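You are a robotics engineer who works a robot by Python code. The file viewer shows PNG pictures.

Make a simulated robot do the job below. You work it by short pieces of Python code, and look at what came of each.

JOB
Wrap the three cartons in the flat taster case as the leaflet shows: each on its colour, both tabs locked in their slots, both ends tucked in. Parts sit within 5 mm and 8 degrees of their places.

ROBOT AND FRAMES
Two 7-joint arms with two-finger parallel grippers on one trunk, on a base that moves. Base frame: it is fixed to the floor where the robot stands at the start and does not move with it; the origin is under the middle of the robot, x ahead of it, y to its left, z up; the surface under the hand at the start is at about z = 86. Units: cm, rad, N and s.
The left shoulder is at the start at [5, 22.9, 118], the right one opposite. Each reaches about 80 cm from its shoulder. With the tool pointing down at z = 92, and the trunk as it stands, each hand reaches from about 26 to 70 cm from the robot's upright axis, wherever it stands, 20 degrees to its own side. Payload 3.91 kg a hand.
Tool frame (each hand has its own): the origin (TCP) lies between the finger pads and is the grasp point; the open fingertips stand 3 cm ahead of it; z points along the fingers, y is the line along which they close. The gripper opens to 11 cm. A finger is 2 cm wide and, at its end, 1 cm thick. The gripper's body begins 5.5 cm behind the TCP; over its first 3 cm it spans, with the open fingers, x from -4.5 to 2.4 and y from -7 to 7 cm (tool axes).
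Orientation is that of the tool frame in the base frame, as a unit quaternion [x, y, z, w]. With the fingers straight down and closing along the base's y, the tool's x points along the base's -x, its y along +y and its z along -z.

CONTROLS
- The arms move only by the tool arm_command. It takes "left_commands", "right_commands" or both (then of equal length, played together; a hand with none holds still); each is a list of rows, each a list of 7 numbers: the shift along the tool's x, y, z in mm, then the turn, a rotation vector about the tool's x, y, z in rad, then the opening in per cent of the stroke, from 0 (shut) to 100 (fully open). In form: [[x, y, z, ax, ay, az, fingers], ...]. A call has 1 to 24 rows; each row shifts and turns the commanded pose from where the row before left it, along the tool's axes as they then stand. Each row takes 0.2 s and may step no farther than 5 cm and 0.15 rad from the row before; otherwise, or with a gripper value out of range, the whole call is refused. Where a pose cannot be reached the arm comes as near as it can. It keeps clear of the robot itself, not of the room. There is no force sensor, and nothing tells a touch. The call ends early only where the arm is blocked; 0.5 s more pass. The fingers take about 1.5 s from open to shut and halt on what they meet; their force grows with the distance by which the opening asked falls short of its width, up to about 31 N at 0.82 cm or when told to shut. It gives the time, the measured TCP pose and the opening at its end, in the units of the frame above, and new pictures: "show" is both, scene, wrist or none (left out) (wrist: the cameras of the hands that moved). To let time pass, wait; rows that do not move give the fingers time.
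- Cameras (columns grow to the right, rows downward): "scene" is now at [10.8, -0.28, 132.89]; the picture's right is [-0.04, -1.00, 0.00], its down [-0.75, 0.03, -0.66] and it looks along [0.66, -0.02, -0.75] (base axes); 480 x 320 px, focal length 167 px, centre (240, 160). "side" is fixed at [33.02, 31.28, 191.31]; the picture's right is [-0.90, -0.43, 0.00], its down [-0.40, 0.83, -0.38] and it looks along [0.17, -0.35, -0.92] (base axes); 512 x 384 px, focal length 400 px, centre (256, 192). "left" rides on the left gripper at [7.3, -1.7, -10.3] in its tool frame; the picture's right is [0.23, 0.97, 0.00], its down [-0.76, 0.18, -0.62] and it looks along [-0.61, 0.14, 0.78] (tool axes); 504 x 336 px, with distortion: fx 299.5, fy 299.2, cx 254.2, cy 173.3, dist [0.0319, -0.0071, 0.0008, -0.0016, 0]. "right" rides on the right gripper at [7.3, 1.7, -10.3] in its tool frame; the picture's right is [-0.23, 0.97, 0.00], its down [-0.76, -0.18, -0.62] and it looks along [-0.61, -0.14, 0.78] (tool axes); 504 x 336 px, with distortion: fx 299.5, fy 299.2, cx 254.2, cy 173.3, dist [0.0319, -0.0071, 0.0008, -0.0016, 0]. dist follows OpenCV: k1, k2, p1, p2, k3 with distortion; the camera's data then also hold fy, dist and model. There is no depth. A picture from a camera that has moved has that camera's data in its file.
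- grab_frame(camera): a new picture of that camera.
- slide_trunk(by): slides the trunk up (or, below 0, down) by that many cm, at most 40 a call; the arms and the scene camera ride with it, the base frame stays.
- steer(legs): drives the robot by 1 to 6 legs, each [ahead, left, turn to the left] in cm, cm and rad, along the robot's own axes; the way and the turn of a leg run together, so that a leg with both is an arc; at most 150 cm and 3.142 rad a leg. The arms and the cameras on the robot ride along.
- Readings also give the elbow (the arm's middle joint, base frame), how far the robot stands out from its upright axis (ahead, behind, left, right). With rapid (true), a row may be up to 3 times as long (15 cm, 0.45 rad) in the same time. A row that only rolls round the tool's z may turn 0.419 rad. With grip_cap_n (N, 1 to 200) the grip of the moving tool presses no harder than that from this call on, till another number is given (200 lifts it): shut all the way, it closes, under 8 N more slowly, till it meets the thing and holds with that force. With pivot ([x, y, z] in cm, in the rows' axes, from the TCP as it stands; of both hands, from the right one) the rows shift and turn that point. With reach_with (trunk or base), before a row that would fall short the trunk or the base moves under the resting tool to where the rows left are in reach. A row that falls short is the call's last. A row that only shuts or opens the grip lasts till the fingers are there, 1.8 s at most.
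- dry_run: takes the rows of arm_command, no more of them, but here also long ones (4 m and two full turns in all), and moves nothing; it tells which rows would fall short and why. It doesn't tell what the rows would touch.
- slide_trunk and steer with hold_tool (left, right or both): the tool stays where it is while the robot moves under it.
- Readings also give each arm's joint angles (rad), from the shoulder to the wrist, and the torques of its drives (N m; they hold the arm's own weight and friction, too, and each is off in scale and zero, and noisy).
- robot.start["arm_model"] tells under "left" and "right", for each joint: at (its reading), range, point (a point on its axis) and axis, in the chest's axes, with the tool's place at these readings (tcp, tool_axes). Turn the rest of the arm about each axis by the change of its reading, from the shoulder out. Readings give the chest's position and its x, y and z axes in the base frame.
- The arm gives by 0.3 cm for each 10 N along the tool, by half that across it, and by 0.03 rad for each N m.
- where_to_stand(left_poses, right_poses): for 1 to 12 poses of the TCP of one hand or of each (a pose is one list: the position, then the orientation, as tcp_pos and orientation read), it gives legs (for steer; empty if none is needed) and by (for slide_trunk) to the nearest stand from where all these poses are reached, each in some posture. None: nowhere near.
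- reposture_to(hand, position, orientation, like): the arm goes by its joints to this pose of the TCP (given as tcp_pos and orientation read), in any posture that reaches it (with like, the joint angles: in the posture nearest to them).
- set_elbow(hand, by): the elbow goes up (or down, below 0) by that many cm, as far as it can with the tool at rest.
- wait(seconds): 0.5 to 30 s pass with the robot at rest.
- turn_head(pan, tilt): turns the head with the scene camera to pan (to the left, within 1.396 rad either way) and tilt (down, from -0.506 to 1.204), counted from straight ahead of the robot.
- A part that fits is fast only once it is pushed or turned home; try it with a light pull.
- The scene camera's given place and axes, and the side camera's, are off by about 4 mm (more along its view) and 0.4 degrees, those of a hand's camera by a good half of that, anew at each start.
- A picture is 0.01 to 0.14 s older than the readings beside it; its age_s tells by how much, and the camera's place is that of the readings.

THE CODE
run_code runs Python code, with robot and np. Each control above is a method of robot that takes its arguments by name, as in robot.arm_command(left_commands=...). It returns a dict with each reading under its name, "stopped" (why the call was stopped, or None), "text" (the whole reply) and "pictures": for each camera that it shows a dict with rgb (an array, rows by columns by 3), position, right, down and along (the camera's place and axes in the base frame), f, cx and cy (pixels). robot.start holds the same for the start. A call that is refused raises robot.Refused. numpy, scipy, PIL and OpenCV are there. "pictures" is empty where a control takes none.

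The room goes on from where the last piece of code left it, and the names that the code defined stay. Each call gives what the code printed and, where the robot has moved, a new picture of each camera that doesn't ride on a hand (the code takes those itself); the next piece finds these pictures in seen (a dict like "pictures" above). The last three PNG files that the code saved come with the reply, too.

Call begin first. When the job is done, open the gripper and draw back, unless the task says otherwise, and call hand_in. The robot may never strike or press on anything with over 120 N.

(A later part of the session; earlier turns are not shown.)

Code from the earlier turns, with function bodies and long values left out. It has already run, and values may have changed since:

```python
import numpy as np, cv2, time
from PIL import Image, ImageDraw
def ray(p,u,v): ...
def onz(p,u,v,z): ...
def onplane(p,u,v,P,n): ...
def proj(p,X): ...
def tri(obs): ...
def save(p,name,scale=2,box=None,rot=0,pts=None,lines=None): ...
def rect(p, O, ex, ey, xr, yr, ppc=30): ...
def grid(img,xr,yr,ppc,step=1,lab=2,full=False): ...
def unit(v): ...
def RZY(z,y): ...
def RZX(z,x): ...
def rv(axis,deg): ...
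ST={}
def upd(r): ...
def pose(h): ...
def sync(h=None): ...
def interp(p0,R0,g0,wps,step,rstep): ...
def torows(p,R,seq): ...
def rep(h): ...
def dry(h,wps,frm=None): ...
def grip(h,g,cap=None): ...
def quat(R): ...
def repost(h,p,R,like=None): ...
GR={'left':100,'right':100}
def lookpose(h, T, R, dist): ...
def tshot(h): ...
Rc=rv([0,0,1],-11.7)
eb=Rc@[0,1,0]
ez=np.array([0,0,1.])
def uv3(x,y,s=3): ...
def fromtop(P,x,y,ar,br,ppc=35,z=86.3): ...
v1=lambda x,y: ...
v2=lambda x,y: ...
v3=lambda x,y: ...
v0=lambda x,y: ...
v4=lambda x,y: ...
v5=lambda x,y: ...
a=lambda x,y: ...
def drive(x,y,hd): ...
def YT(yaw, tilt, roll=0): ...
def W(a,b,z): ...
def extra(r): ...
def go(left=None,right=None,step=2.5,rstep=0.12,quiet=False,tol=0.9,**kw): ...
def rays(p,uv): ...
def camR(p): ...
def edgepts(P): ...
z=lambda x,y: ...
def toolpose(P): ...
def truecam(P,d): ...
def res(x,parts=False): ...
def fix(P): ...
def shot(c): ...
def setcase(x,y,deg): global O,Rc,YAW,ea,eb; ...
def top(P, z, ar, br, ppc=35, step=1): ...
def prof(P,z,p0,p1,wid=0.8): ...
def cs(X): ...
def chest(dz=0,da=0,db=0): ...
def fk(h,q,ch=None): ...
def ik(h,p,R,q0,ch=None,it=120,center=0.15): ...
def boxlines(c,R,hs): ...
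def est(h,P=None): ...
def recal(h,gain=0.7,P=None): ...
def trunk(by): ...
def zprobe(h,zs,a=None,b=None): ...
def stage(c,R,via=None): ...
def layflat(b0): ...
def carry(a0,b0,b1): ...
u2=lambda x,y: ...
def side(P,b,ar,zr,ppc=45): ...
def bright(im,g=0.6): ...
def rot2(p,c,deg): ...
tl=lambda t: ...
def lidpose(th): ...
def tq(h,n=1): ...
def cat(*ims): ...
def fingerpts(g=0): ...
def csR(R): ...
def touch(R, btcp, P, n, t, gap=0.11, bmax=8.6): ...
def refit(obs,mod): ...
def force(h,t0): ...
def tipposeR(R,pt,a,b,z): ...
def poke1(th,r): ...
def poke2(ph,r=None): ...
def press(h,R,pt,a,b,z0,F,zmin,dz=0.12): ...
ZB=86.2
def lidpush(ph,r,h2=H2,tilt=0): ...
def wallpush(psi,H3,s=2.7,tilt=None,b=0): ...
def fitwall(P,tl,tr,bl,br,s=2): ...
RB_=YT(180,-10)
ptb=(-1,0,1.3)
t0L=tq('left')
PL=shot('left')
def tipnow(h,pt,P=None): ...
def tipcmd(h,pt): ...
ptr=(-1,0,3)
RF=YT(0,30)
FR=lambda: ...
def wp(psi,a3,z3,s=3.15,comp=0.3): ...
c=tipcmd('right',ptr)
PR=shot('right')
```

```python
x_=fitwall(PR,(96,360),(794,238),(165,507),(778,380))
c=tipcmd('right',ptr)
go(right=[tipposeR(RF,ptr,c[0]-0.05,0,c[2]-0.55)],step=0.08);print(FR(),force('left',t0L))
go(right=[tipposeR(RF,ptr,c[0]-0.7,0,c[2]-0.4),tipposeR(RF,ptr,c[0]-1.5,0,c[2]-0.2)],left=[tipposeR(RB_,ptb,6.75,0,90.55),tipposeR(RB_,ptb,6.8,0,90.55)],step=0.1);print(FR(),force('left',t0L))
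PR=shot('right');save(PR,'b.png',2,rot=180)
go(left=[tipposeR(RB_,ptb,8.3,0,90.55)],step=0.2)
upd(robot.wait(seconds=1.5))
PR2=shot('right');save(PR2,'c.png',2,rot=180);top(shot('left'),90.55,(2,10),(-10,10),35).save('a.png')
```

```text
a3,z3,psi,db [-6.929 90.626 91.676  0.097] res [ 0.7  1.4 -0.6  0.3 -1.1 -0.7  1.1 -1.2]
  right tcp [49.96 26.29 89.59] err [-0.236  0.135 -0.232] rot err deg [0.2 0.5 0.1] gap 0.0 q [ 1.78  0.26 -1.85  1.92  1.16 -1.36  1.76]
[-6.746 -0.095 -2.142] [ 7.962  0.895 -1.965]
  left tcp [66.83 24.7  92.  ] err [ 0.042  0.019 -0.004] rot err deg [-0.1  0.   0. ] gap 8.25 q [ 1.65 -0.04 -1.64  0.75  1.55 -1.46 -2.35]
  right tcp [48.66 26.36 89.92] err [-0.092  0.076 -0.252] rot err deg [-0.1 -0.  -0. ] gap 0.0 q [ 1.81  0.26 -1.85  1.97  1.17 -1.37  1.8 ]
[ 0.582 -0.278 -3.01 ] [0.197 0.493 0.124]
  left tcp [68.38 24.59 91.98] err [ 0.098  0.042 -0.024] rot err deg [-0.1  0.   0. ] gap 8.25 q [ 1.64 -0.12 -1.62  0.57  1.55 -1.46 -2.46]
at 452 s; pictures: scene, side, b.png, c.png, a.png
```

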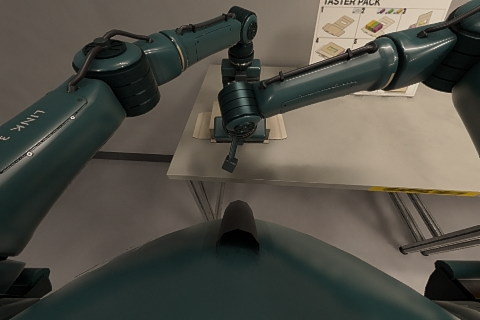

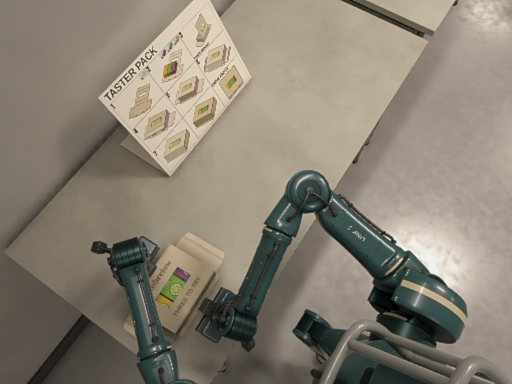

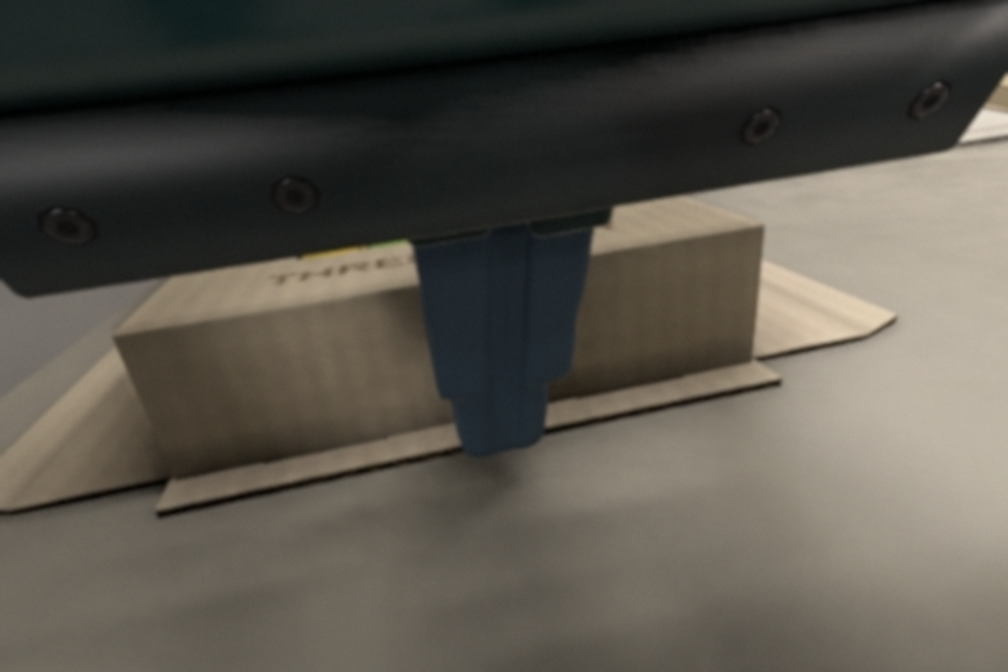

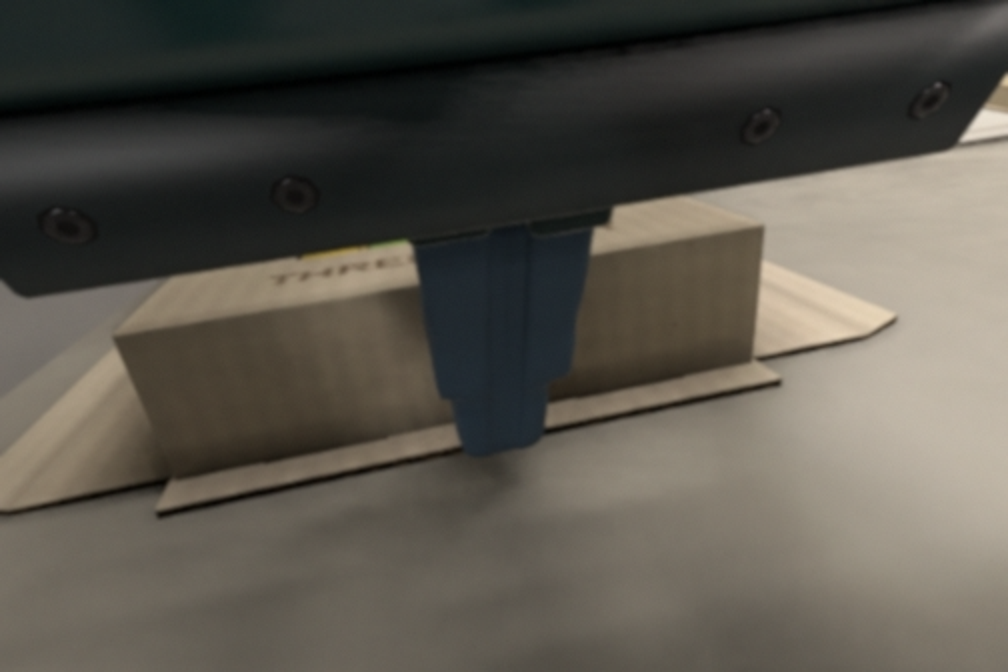

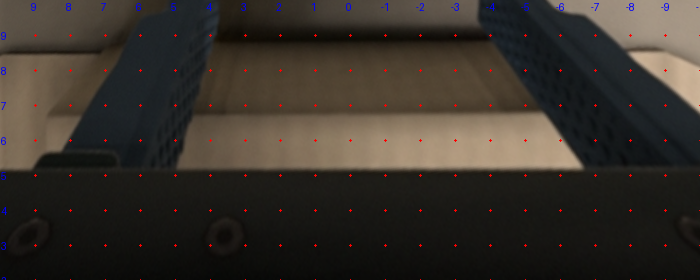

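```python
def endv(P,a,br,zr,ppc=60,g=0.8):
    # plane a=const seen from the front: columns to the right = -b
    img=rect(P,W(a,0,0),-eb,-ez,(-br[1],-br[0]),(-zr[1],-zr[0]),ppc)
    im=bright(Image.fromarray(img),g);d=ImageDraw.Draw(im)
    for b in np.arange(np.ceil(br[0]),br[1]):
        X=(br[1]-b)*ppc
        for z in np.arange(np.ceil(zr[0]),zr[1]):
            Y=(zr[1]-z)*ppc;d.line([X-1,Y,X+1,Y],fill=(255,0,0));d.line([X,Y-1,X,Y+1],fill=(255,0,0))
        d.text((X-4,1),'%g'%b,fill=(0,255,255))
    for z in np.arange(np.ceil(zr[0]),zr[1]): d.text((1,(zr[1]-z)*ppc-5),'%g'%z,fill=(0,255,255))
    return im
go(left=[(W(10,0,99),YT(180,-8)),(W(4,14,102),YT(-110,10),100),(W(-2,20,100),YT(-90,35))],right=[(W(-13,-2,93),YT(0,30),100),(W(-12,-12,95),YT(30,35)),(W(-3,-20,98),YT(80,40))],step=3,rstep=0.14)
go(left=[(W(0,17,92),YT(-90,50))],right=[(W(0,-17,92),YT(90,50))])
PL=shot('left');PR=shot('right');recal('left',0.6,PL);recal('right',0.6,PR)
bright(side(PL,8.5,(-9,9),(85,92),70),0.7).save('a.png');bright(side(PR,-8.5,(-9,9),(85,92),70),0.7).save('b.png')
cat(top(PL,ZB,(-9,9),(7,16),45),top(PR,ZB,(-9,9),(-16,-7),45)).save('c.png')
```

```text
DRY: left hand would fall short: row 3 (row 3: the arm is stretched; short by 1.6 cm and 0.017 rad; another posture of the arm reaches the last pose; with reach_with the robot looks for a place from which the rows are in reach)
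Traceback (most recent call last):
  File "code87", line 13, in <module>
    go(left=[(W(10,0,99),YT(180,-8)),(W(4,14,102),YT(-110,10),100),(W(-2,20,100),YT(-90,35))],right=[(W(-13,-2,93),YT(0,30),100),(W(-12,-12,95),YT(30,35)),(W(-3,-20,98),YT(80,40))],step=3,rstep=0.14)
    ~~^^^^^^^^^^^^^^^^^^^^^^^^^^^^^^^^^^^^^^^^^^^^^^^^^^^^^^^^^^^^^^^^^^^^^^^^^^^^^^^^^^^^^^^^^^^^^^^^^^^^^^^^^^^^^^^^^^^^^^^^^^^^^^^^^^^^^^^^^^^^^^^^^^^^^^^^^^^^^^^^^^^^^^^^^^^^^^^^^^^^^^^^^^^^^^^^^
  File "code20", line 17, in go
    print('DRY:',d['text']);raise RuntimeError('not in reach, chunk %d'%i)
                            ^^^^^^^^^^^^^^^^^^^^^^^^^^^^^^^^^^^^^^^^^^^^^^
RuntimeError: not in reach, chunk 0
at 452 s; pictures: scene, side
```

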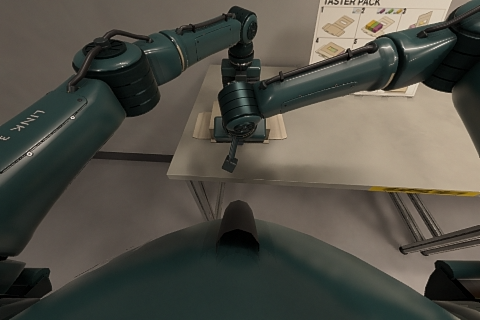

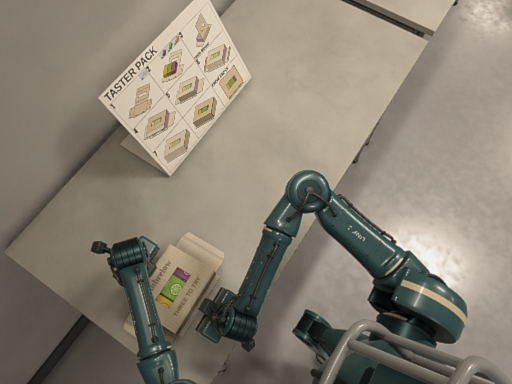

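```python
go(left=[(W(8.6,0,96),YT(180,-12)),(W(2,14,101),YT(-110,10),100),(W(-2,20,100),YT(-90,35))],right=[(W(-13,-2,93),YT(0,30),100),(W(-12,-12,95),YT(30,35)),(W(-3,-20,98),YT(80,40))],step=3,rstep=0.14)
go(left=[(W(0,17,92),YT(-90,50))],right=[(W(0,-17,92),YT(90,50))])
PL=shot('left');PR=shot('right');recal('left',0.6,PL);recal('right',0.6,PR)
bright(side(PL,8.5,(-9,9),(85,92),70),0.7).save('a.png');bright(side(PR,-8.5,(-9,9),(85,92),70),0.7).save('b.png')
cat(top(PL,ZB,(-9,9),(7,16),45),top(PR,ZB,(-9,9),(-16,-7),45)).save('c.png')
```

```text
left tcp [ 59.03  45.42 100.2 ] err [-0.007 -0.029  0.2  ] rot err deg [-0.1 -0.3  0.4] gap 11.01 q [ 1.57  0.86 -1.34  1.44  2.05 -1.45 -0.96]
  right tcp [54.24  5.81 98.12] err [-0.26   0.116  0.12 ] rot err deg [-0.1 -0.1 -0. ] gap 10.97 q [ 1.75  1.   -1.68  1.63  2.18 -1.12 -0.87]
  left tcp [60.87 42.32 92.01] err [0.107 0.037 0.01 ] rot err deg [0.1 0.1 0.4] gap 11.01 q [ 1.33  0.82 -1.3   1.34  2.18 -1.23 -1.19]
  right tcp [57.66  8.43 91.95] err [-0.093  0.013 -0.05 ] rot err deg [ 0.1 -0.3 -0.1] gap 10.97 q [ 1.53  0.85 -1.63  1.37  2.39 -1.11 -1.29]
  recal left [ 0.044 -0.048 -0.037] [0.15 0.14 0.31]
  recal right [-0.098  0.024 -0.1  ] [ 0.09 -0.27  0.01]
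at 456 s; pictures: scene, side, a.png, b.png, c.png
```

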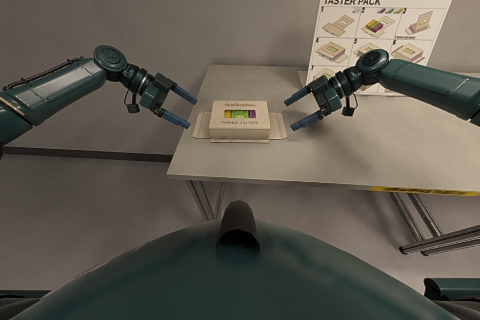

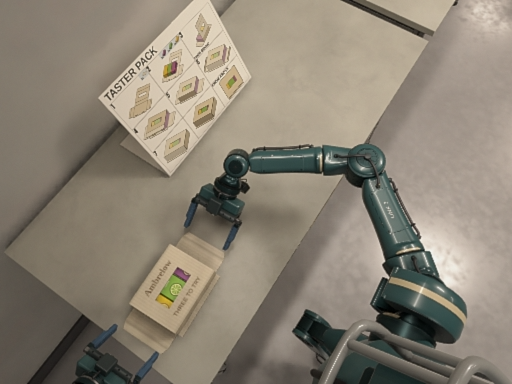

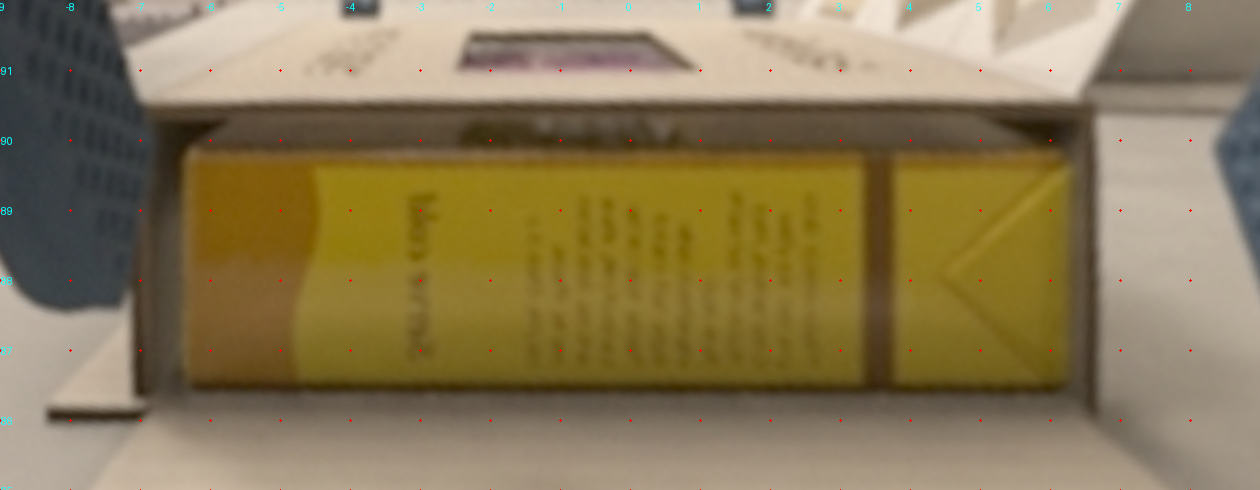

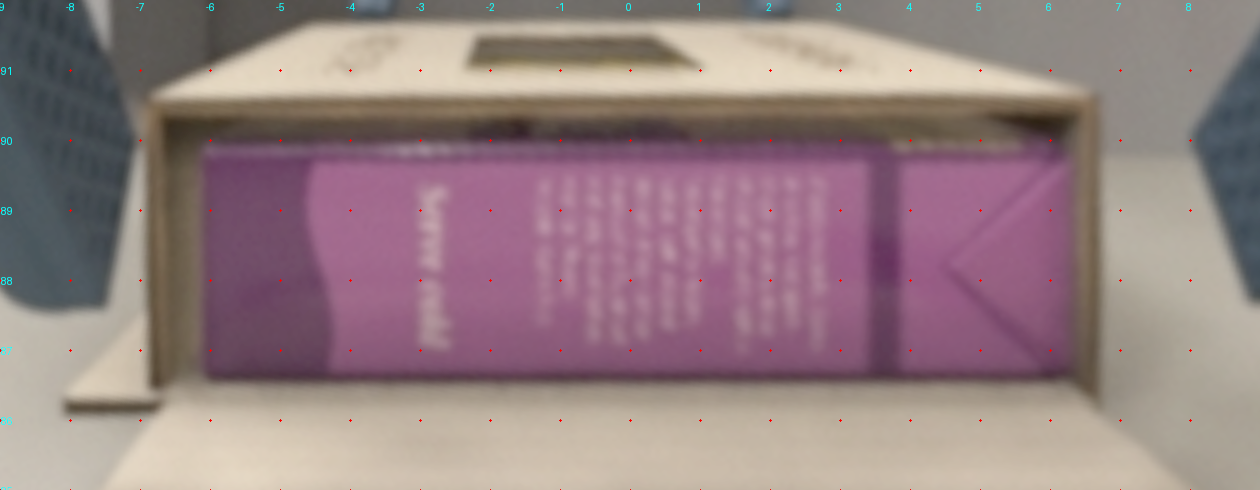

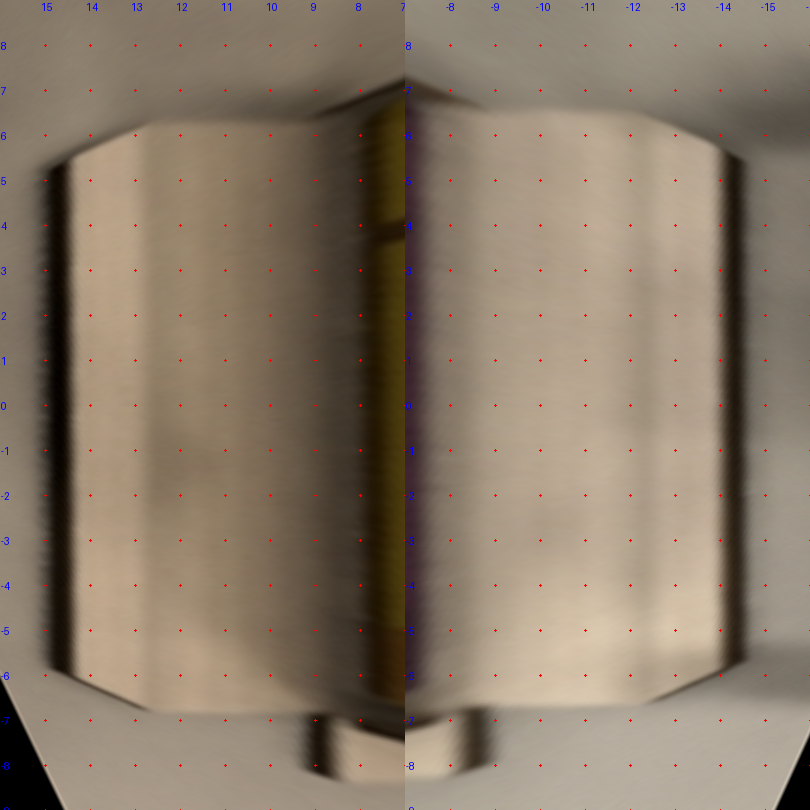

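```python
def RE(s,rho,tilt=0):
    r=np.radians(rho);return Rc@RZX([0,-s*np.sin(r),-np.cos(r)],[-1,0,0])@rv([0,1,0],-tilt)
HN={1:'left',-1:'right'}
def padpose(s,rho,b,z,g,a=0):
    R=RE(s,rho);return tipposeR(R,(0,s*g/2,3),a,s*b,z)+(g/11.0*100,)
dry('right',[(W(-12,-14,98),YT(45,40)),(W(-17,-2,96),YT(25,50)),(W(-15.5,8,91.5),YT(18,55))])
go(left=[(W(0,17,99),YT(-60,30)),(W(-3,11,101),YT(0,0))],step=3,rstep=0.14)
PL=shot('left');recal('left',0.6,PL);top(PL,ZB,(-10,9),(5,18),50).save('a.png');top(PL,90.58,(-10,9),(0,13),50).save('b.png')
```

```text
every row is in reach
  left tcp [ 57.28  36.82 101.04] err [0.036 0.248 0.04 ] rot err deg [-0.1  0.  -0.2] gap 11.01 q [ 1.87  0.45 -1.65  1.41  1.83 -1.66  0.96]
  recal left [0.053 0.081 0.044] [-0.14  0.   -0.18]
at 460 s; pictures: scene, side, a.png, b.png
```

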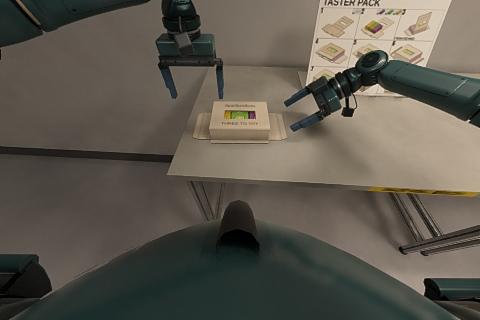

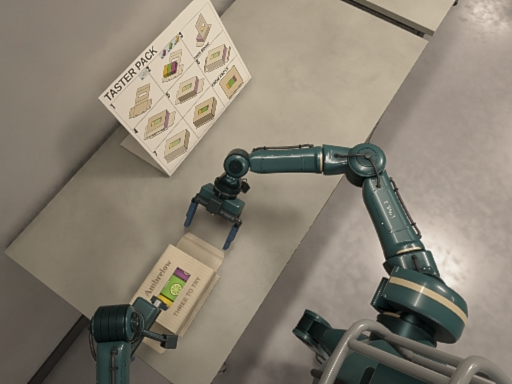

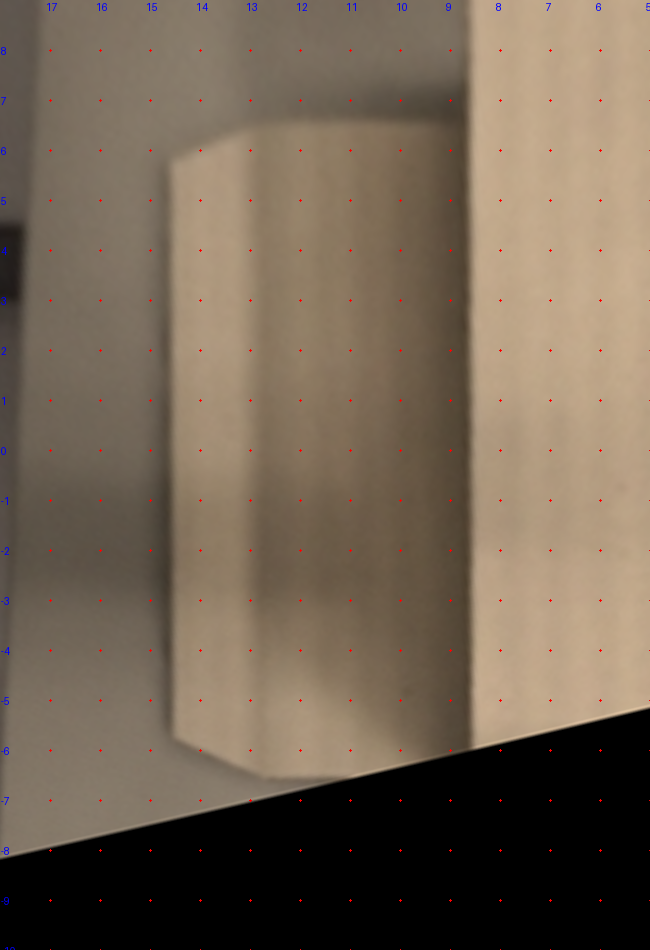

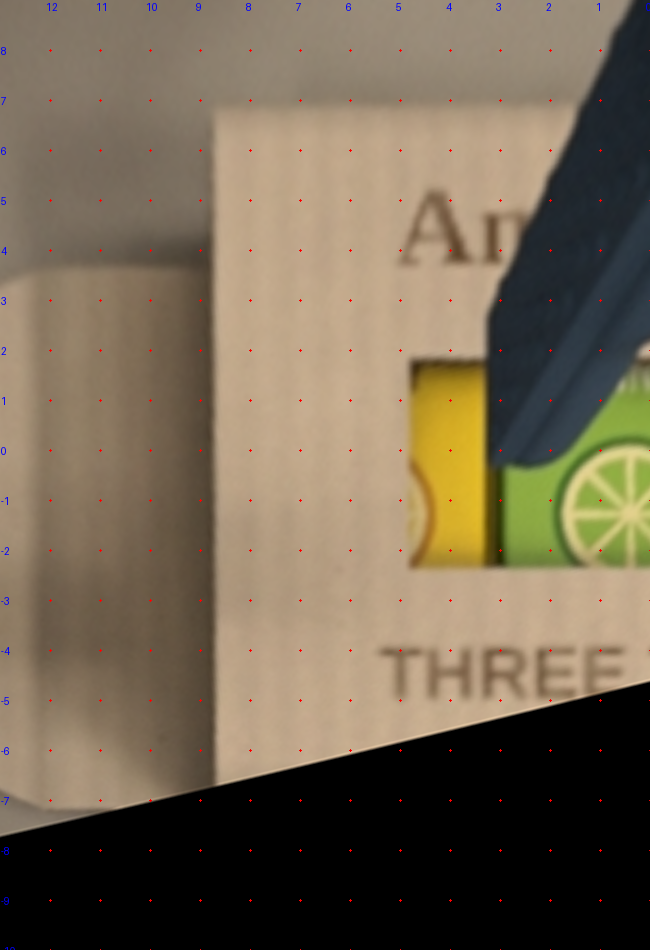

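```python
go(right=[(W(-12,-14,98),YT(45,40),100),(W(-17,-2,96),YT(25,50)),(W(-15.5,8,91.5),YT(18,55))],left=[(W(-1,13,96),RE(1,6),27.3),padpose(1,6,15.0,87.2,3.0)],step=3)
PR=shot('right');recal('right',0.6,PR);recal('left',0.6)
def probe_pad(s,rho,b,g,z0=86.45):
    h=HN[s];go(**{h:[padpose(s,rho,b,z0,g)]},step=0.4,quiet=True);t0=tq(h);zz=z0
    while zz>85.5:
        zz-=0.07;go(**{h:[padpose(s,rho,b,zz,g)]},quiet=True);f=force(h,t0);print(round(zz,2),f.round(1),end=' | ')
        if f[2]>2.5: break
    return zz,t0
zz,t0L=probe_pad(1,6,15.0,3.0)
PR=shot('right');save(PR,'b.png',2,rot=180);endv(PR,-6.5,(6,18),(85,93),70).save('a.png');PL=shot('left');save(PL,'c.png',2,rot=180);print(tipnow('left',(0,1.5,3),PL),ST['left_finger_gap'])
```

```text
STOPPED/OFF None
  left tcp [60.39 38.02 93.05] err [-0.092 -1.098  2.71 ] rot err deg [-4.2 -0.6 -0.4] gap 4.05 q [ 1.71  0.53 -1.69  1.37  1.81 -1.41  0.8 ]
  right tcp [44.18 34.53 91.7 ] err [-0.348 -0.161  0.2  ] rot err deg [-0.   0.1  0. ] gap 10.97 q [ 1.72  0.05 -1.88  2.14  0.61 -1.54  1.95]
Traceback (most recent call last):
  File "code90", line 2, in <module>
    go(right=[(W(-12,-14,98),YT(45,40),100),(W(-17,-2,96),YT(25,50)),(W(-15.5,8,91.5),YT(18,55))],left=[(W(-1,13,96),RE(1,6),27.3),padpose(1,6,15.0,87.2,3.0)],step=3)
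    ~~^^^^^^^^^^^^^^^^^^^^^^^^^^^^^^^^^^^^^^^^^^^^^^^^^^^^^^^^^^^^^^^^^^^^^^^^^^^^^^^^^^^^^^^^^^^^^^^^^^^^^^^^^^^^^^^^^^^^^^^^^^^^^^^^^^^^^^^^^^^^^^^^^^^^^^^^^^^^^^^^
  File "code20", line 28, in go
    raise RuntimeError('stopped')
RuntimeError: stopped
at 464 s; pictures: scene, side
```

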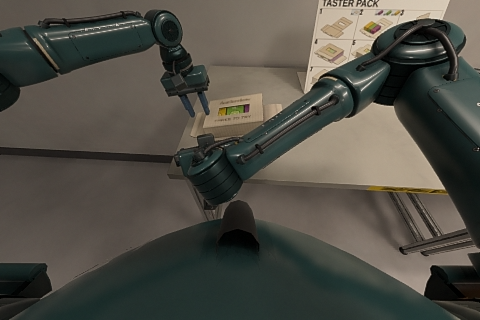

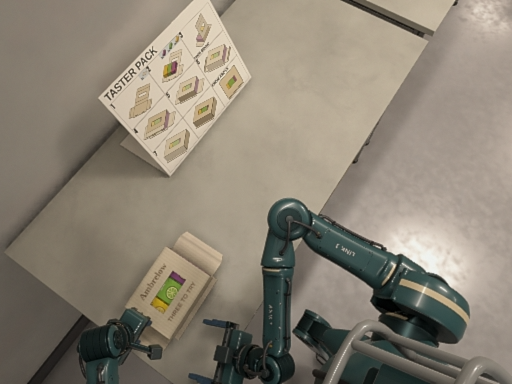

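```python
print(ST['left_joint torques'])
PR=shot('right');save(PR,'a.png',2,rot=180)
R=RE(1,6);d=R.T@np.array([0,0,1.0])*10
rows=[[float(d[0]*k),float(d[1]*k),float(d[2]*k),0,0,0,37.0] for k in (1,1,1,0.7,0.7,1,1.5)]
upd(robot.arm_command(left_commands=rows));sync('left');GR['left']=37;rep('left');print(ST['left_joint torques'],cs(pose('left')[0]))
upd(robot.wait(seconds=1))
PR=shot('right');save(PR,'b.png',2,rot=180);save(shot('left'),'c.png',2,rot=180)
```

```text
[-4.75, 6.03, -12.66, -1.32, -5.16, -2.32, -0.01]
  left tcp [60.53 39.29 97.24] err [0. 0. 0.] rot err deg [0. 0. 0.] gap 4.06 q [ 1.79  0.52 -1.66  1.34  1.82 -1.55  0.82]
[11.02, 0.41, 5.92, -0.96, 0.14, -0.08, -0.14] [ 0.032 13.998 97.24 ]
at 467 s; pictures: scene, side, a.png, b.png, c.png
```

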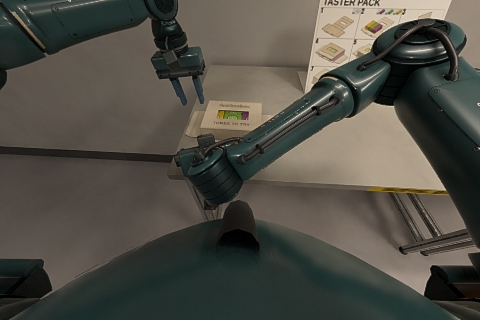

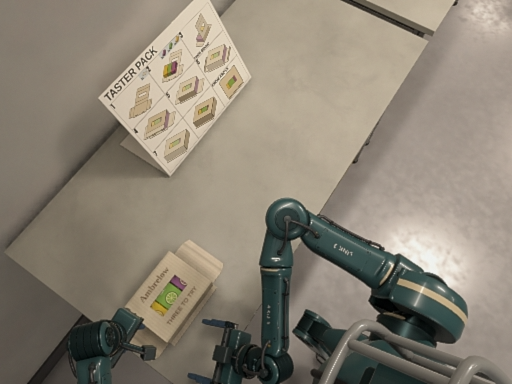

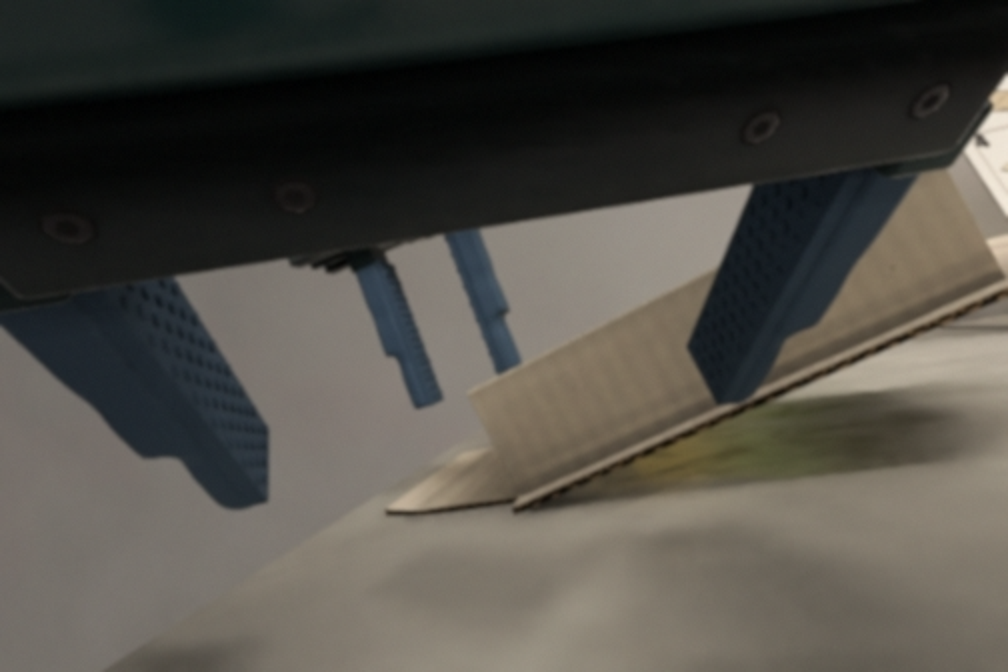

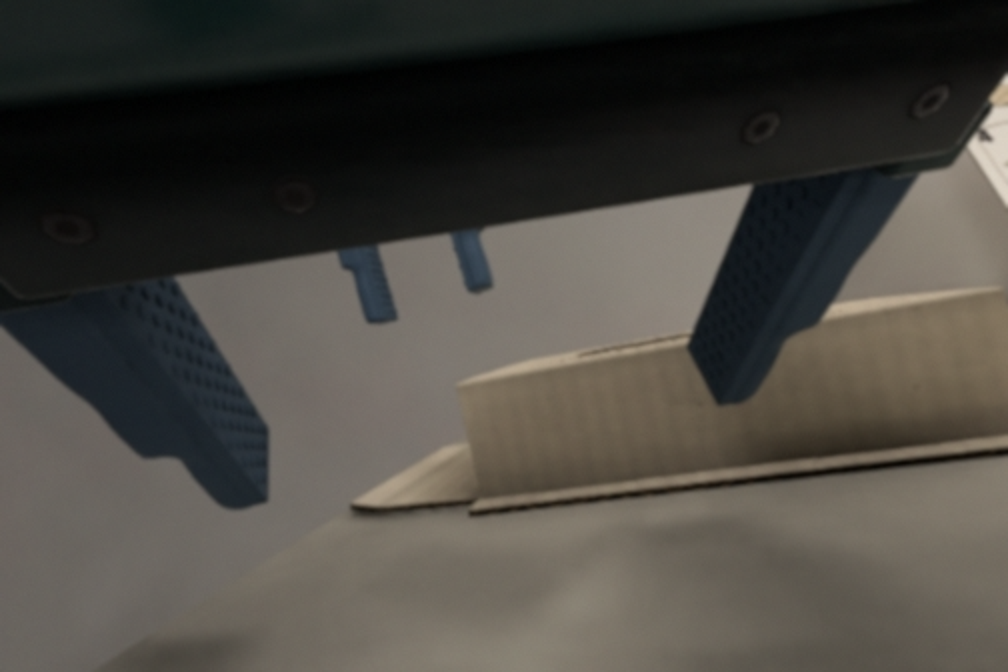

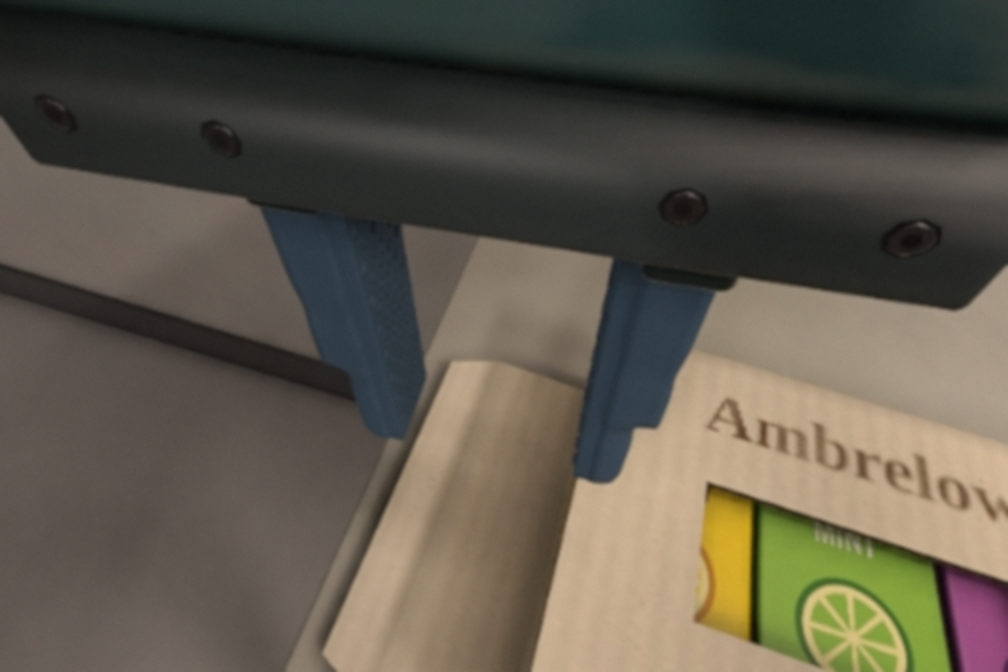

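```python
_go=go
def go(left=None,right=None,pregrip=True,**kw):
    # a change of opening is carried out first, with the hand at rest
    if pregrip:
        for h,w in(('left',left),('right',right)):
            if w is None: continue
            gs=[x[2] for x in w if len(x)>2 and x[2] is not None]
            if gs and abs(gs[0]-GR[h])>1 and any(x[0] is not None for x in w):
                assert max(gs)-min(gs)<1,'one opening a call'
                for k in range(3):
                    _go(**{h:[(None,None,gs[0])]},quiet=True)
                    if abs(ST[h+'_finger_gap']-gs[0]*0.11)<0.3: break
                else: raise RuntimeError('fingers not there')
    return _go(left=left,right=right,**kw)
recal('left',0.8)
go(right=[(W(-18,-6,97),YT(25,45)),(W(-10,-20,101),YT(30,20))])
go(left=[(W(-1,12,102),YT(0,0)),(W(-4,3,106),YT(0,-8),100)],pregrip=False)
upd(robot.wait(seconds=0.8))
PL=shot('left');recal('left',0.6,PL)
top(PL,ZB,(-11,10),(-14,19),38).save('a.png');top(PL,90.58,(-10,10),(-9,14),45).save('b.png')
```

```text
recal left [-0.077 -0.063 -0.069] [ 0.01 -0.01 -0.06]
DRY: right hand would fall short: row 6 (row 6: joint 4 at its end (1 is at the shoulder); short by 0.9 cm and 0.017 rad; another posture of the arm reaches the last pose; with reach_with the robot looks for a place from which the rows are in reach)
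Traceback (most recent call last):
  File "code92", line 17, in <module>
    go(right=[(W(-18,-6,97),YT(25,45)),(W(-10,-20,101),YT(30,20))])
    ~~^^^^^^^^^^^^^^^^^^^^^^^^^^^^^^^^^^^^^^^^^^^^^^^^^^^^^^^^^^^^^
  File "code92", line 15, in go
    return _go(left=left,right=right,**kw)
  File "code20", line 17, in go
    print('DRY:',d['text']);raise RuntimeError('not in reach, chunk %d'%i)
                            ^^^^^^^^^^^^^^^^^^^^^^^^^^^^^^^^^^^^^^^^^^^^^^
RuntimeError: not in reach, chunk 0
at 467 s; pictures: scene, side
```

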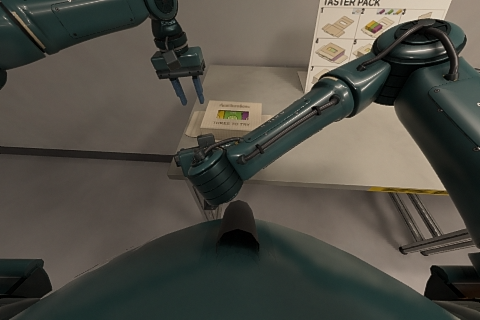

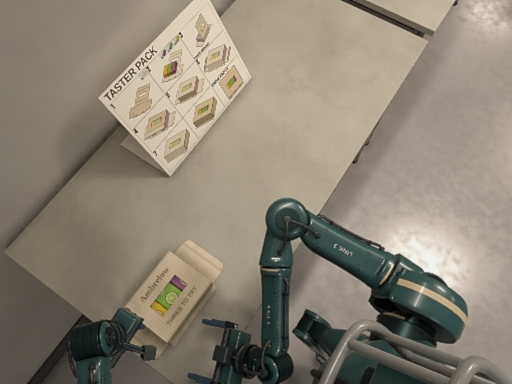

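```python
go(right=[(W(-15,4,98),YT(20,40)),(W(-10,-12,101),YT(40,30)),(W(-4,-20,101),YT(75,35))])
go(left=[(W(-1,12,102),YT(0,0),100),(W(-5,3,106),YT(0,-8))])
PL=shot('left');recal('left',0.6,PL)
top(PL,ZB,(-11,10),(-14,19),38).save('a.png');top(PL,90.58,(-10,10),(-9,14),45).save('b.png')
```

```text
right tcp [ 53.63   5.94 100.95] err [ 0.126  0.157 -0.05 ] rot err deg [0.3 0.  0.3] gap 10.97 q [ 1.67  1.   -1.45  1.68  2.   -1.26 -0.64]
  left tcp [ 54.43  28.55 105.9 ] err [-0.114 -0.231 -0.1  ] rot err deg [ 0.1 -0.1  0. ] gap 11.0 q [ 1.92  0.17 -1.59  1.14  1.99 -1.83  1.02]
  recal left [-0.086 -0.248 -0.071] [ 0.18 -0.08  0.03]
at 474 s; pictures: scene, side, a.png, b.png
```

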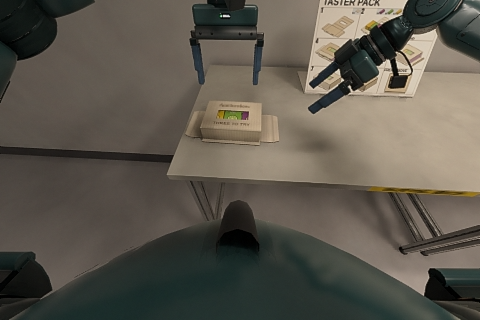

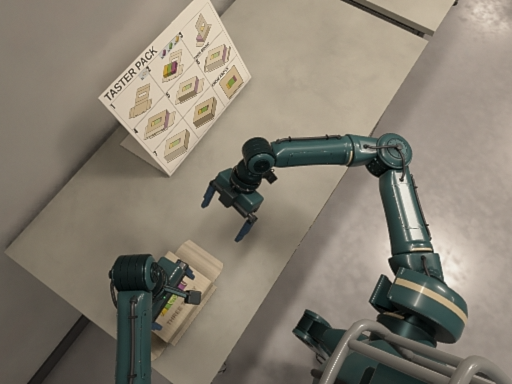

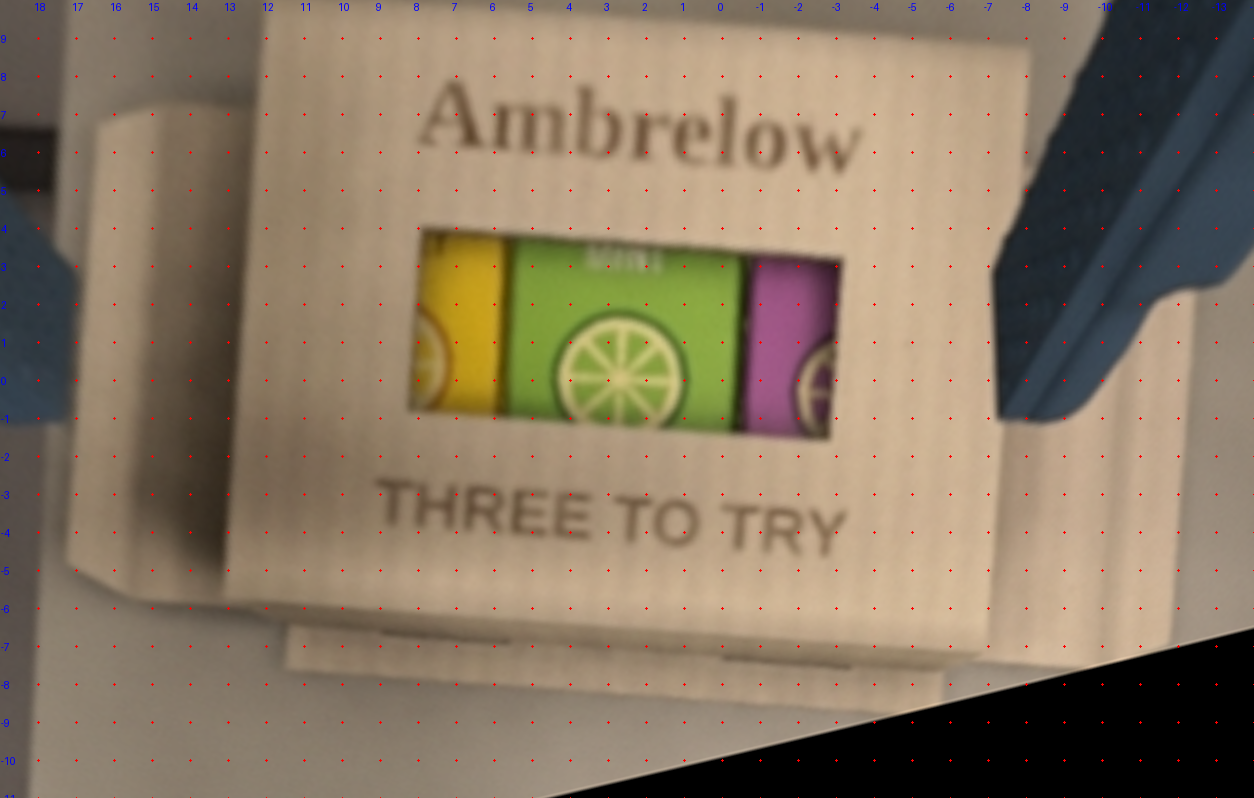

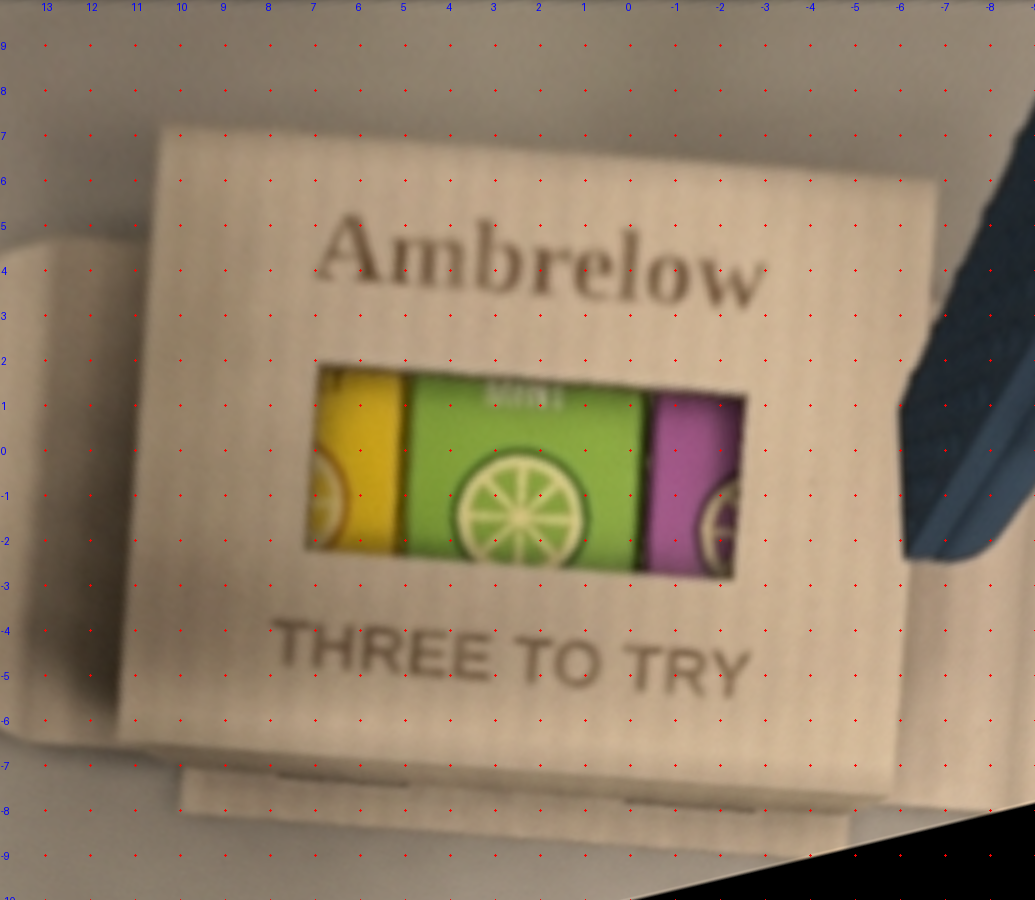

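```python
refit([(7.25,10.45),(6.0,-6.82),(-6.42,11.4),(-7.7,-5.82),(-7.6,11.5),(-4.85,17.25),(6.7,16.4)],[(6.78,8.6),(6.78,-8.6),(-6.9,8.6),(-6.9,-8.6),(-8.1,8.58),(-5.85,14.45),(5.85,14.45)])
cat(top(PL,89.85,(-4,4),(-7,7),50),top(PL,90.58,(-4,4),(-7,7),50)).save('a.png')
go(left=[(W(-1,14,102),YT(-50,20)),(W(0,18,97),YT(-90,45)),(W(0,17,92.5),YT(-90,50))],right=[(W(0,-17,97),YT(90,45)),(W(0,-17,92.5),YT(90,50))])
PL=shot('left');PR=shot('right');recal('left',0.6,PL);recal('right',0.6,PR)
def vcat(*ims):
    I=Image.new('RGB',(max(i.width for i in ims),sum(i.height for i in ims)));y=0
    for i in ims: I.paste(i,(0,y));y+=i.height
    return I
vcat(bright(side(PL,8.5,(-9,9),(85,92),65),0.7),bright(side(PR,-8.5,(-9,9),(85,92),65),0.7)).save('b.png')
```

```text
case [59.317 27.693] -9.276341886091496 res [-0.01 -0.03 -0.01  0.09  0.02  0.02  0.05  0.08 -0.   -0.01 -0.08 -0.06  0.04 -0.08]
  left tcp [62.04 44.42 92.65] err [-0.017 -0.05   0.15 ] rot err deg [-0.2  0.1 -0.2] gap 11.0 q [ 1.32  0.77 -1.24  1.19  2.19 -1.38 -1.32]
  right tcp [56.84 11.08 92.26] err [ 0.264  0.165 -0.24 ] rot err deg [ 0.  0. -0.] gap 10.97 q [ 1.39  0.86 -1.43  1.5   2.18 -1.04 -1.07]
  recal left [-0.062 -0.113  0.15 ] [-0.17  0.01 -0.19]
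  recal right [ 0.264  0.185 -0.228] [-0.03  0.03  0.  ]
at 478 s; pictures: scene, side, a.png, b.png
```

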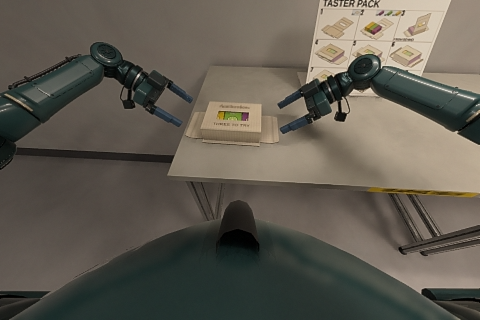

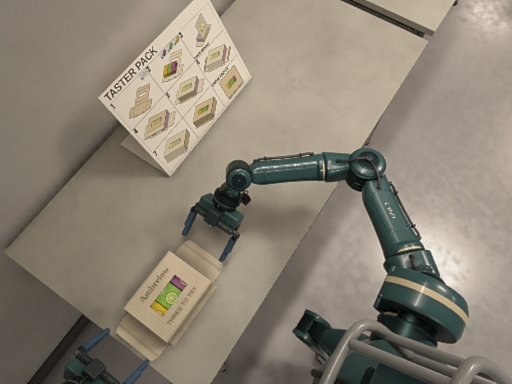

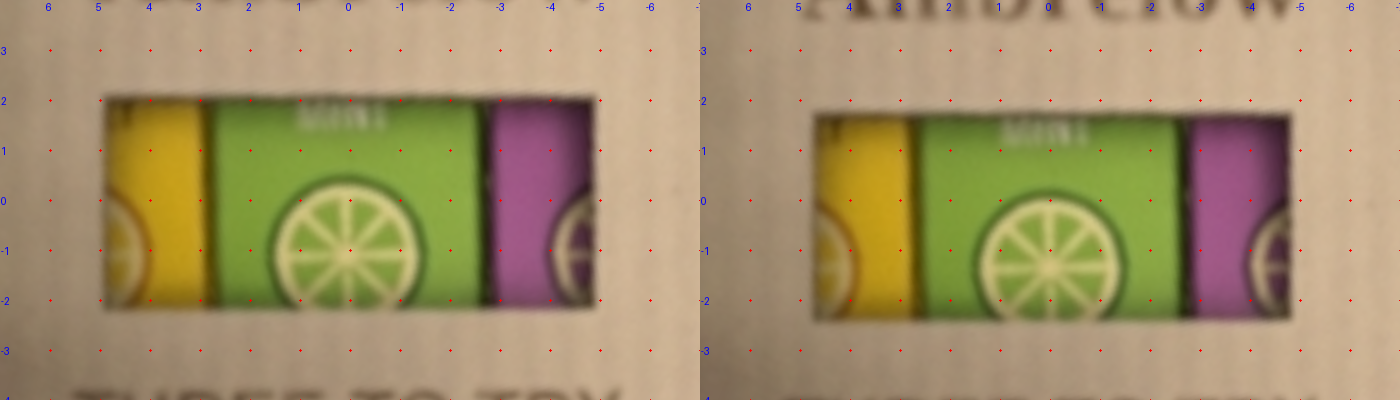

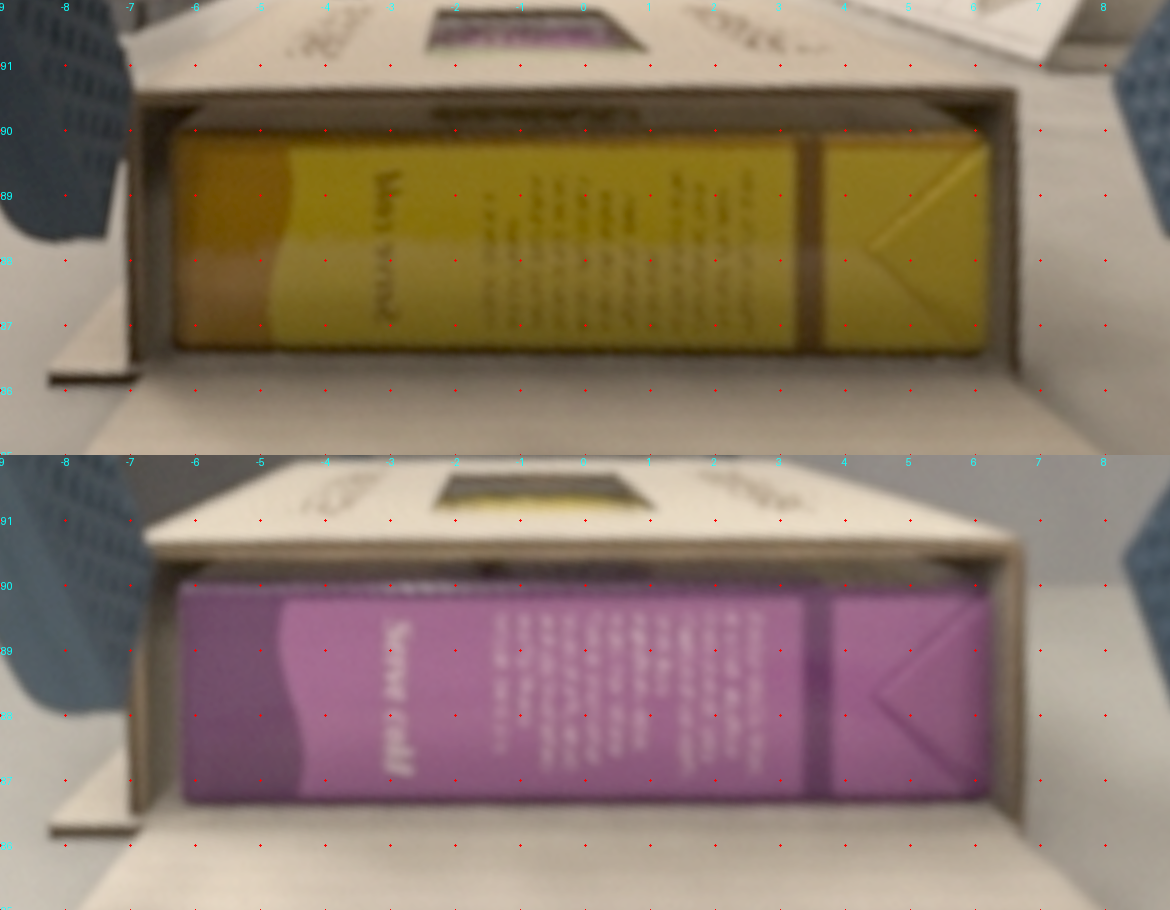

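```python
go(left=[(W(0,18,98),YT(-80,40),27.3),(W(-1,15,99),RE(1,6))],rstep=0.14)
go(right=[(W(-3,-19,100),YT(75,35)),(W(-10,-12,101),YT(40,30)),(W(-15,4,98),YT(20,40)),(W(-15,8,91.5),YT(20,55))],step=3)
PR=shot('right');recal('right',0.6,PR);PL=shot('left');recal('left',0.6,PL);print(ST['left_finger_gap'])
go(left=[padpose(1,6,14.9,92,3.0),padpose(1,6,14.9,87.2,3.0)],step=1.5)
PR=shot('right');save(PR,'b.png',2,rot=180);endv(PR,-6.5,(6,18),(85,93),70).save('a.png');PL=shot('left');recal('left',0.5,PL);top(PL,ZB,(-7,7),(8,18),50).save('c.png');print(tipnow('left',(0,1.5,3),PL),ST['left_finger_gap'])
```

```text
left tcp [60.95 42.78 99.05] err [0.202 0.122 0.05 ] rot err deg [-0.1  0.   0.4] gap 3.03 q [ 1.81  0.58 -1.65  1.33  1.84 -1.61  0.69]
  right tcp [45.85 38.1  91.49] err [ 0.048  0.094 -0.01 ] rot err deg [ 0.  -0.  -0.1] gap 10.97 q [ 1.81 -0.09 -1.92  1.99  0.7  -1.47  2.02]
  recal right [ 0.165  0.079 -0.005] [ 0.02  0.   -0.05]
  recal left [0.151 0.15  0.113] [ 0.02 -0.06  0.29]
3.03
  left tcp [61.55 41.28 90.26] err [ 0.021  0.045 -0.08 ] rot err deg [ 0.  -0.  -0.1] gap 3.03 q [ 1.68  0.55 -1.71  1.33  1.76 -1.45  0.68]
  recal left [-0.003  0.054 -0.062] [-0.    0.01 -0.2 ]
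[-0.008 14.953 87.138] 3.03
at 490 s; pictures: scene, side, b.png, a.png, c.png
```

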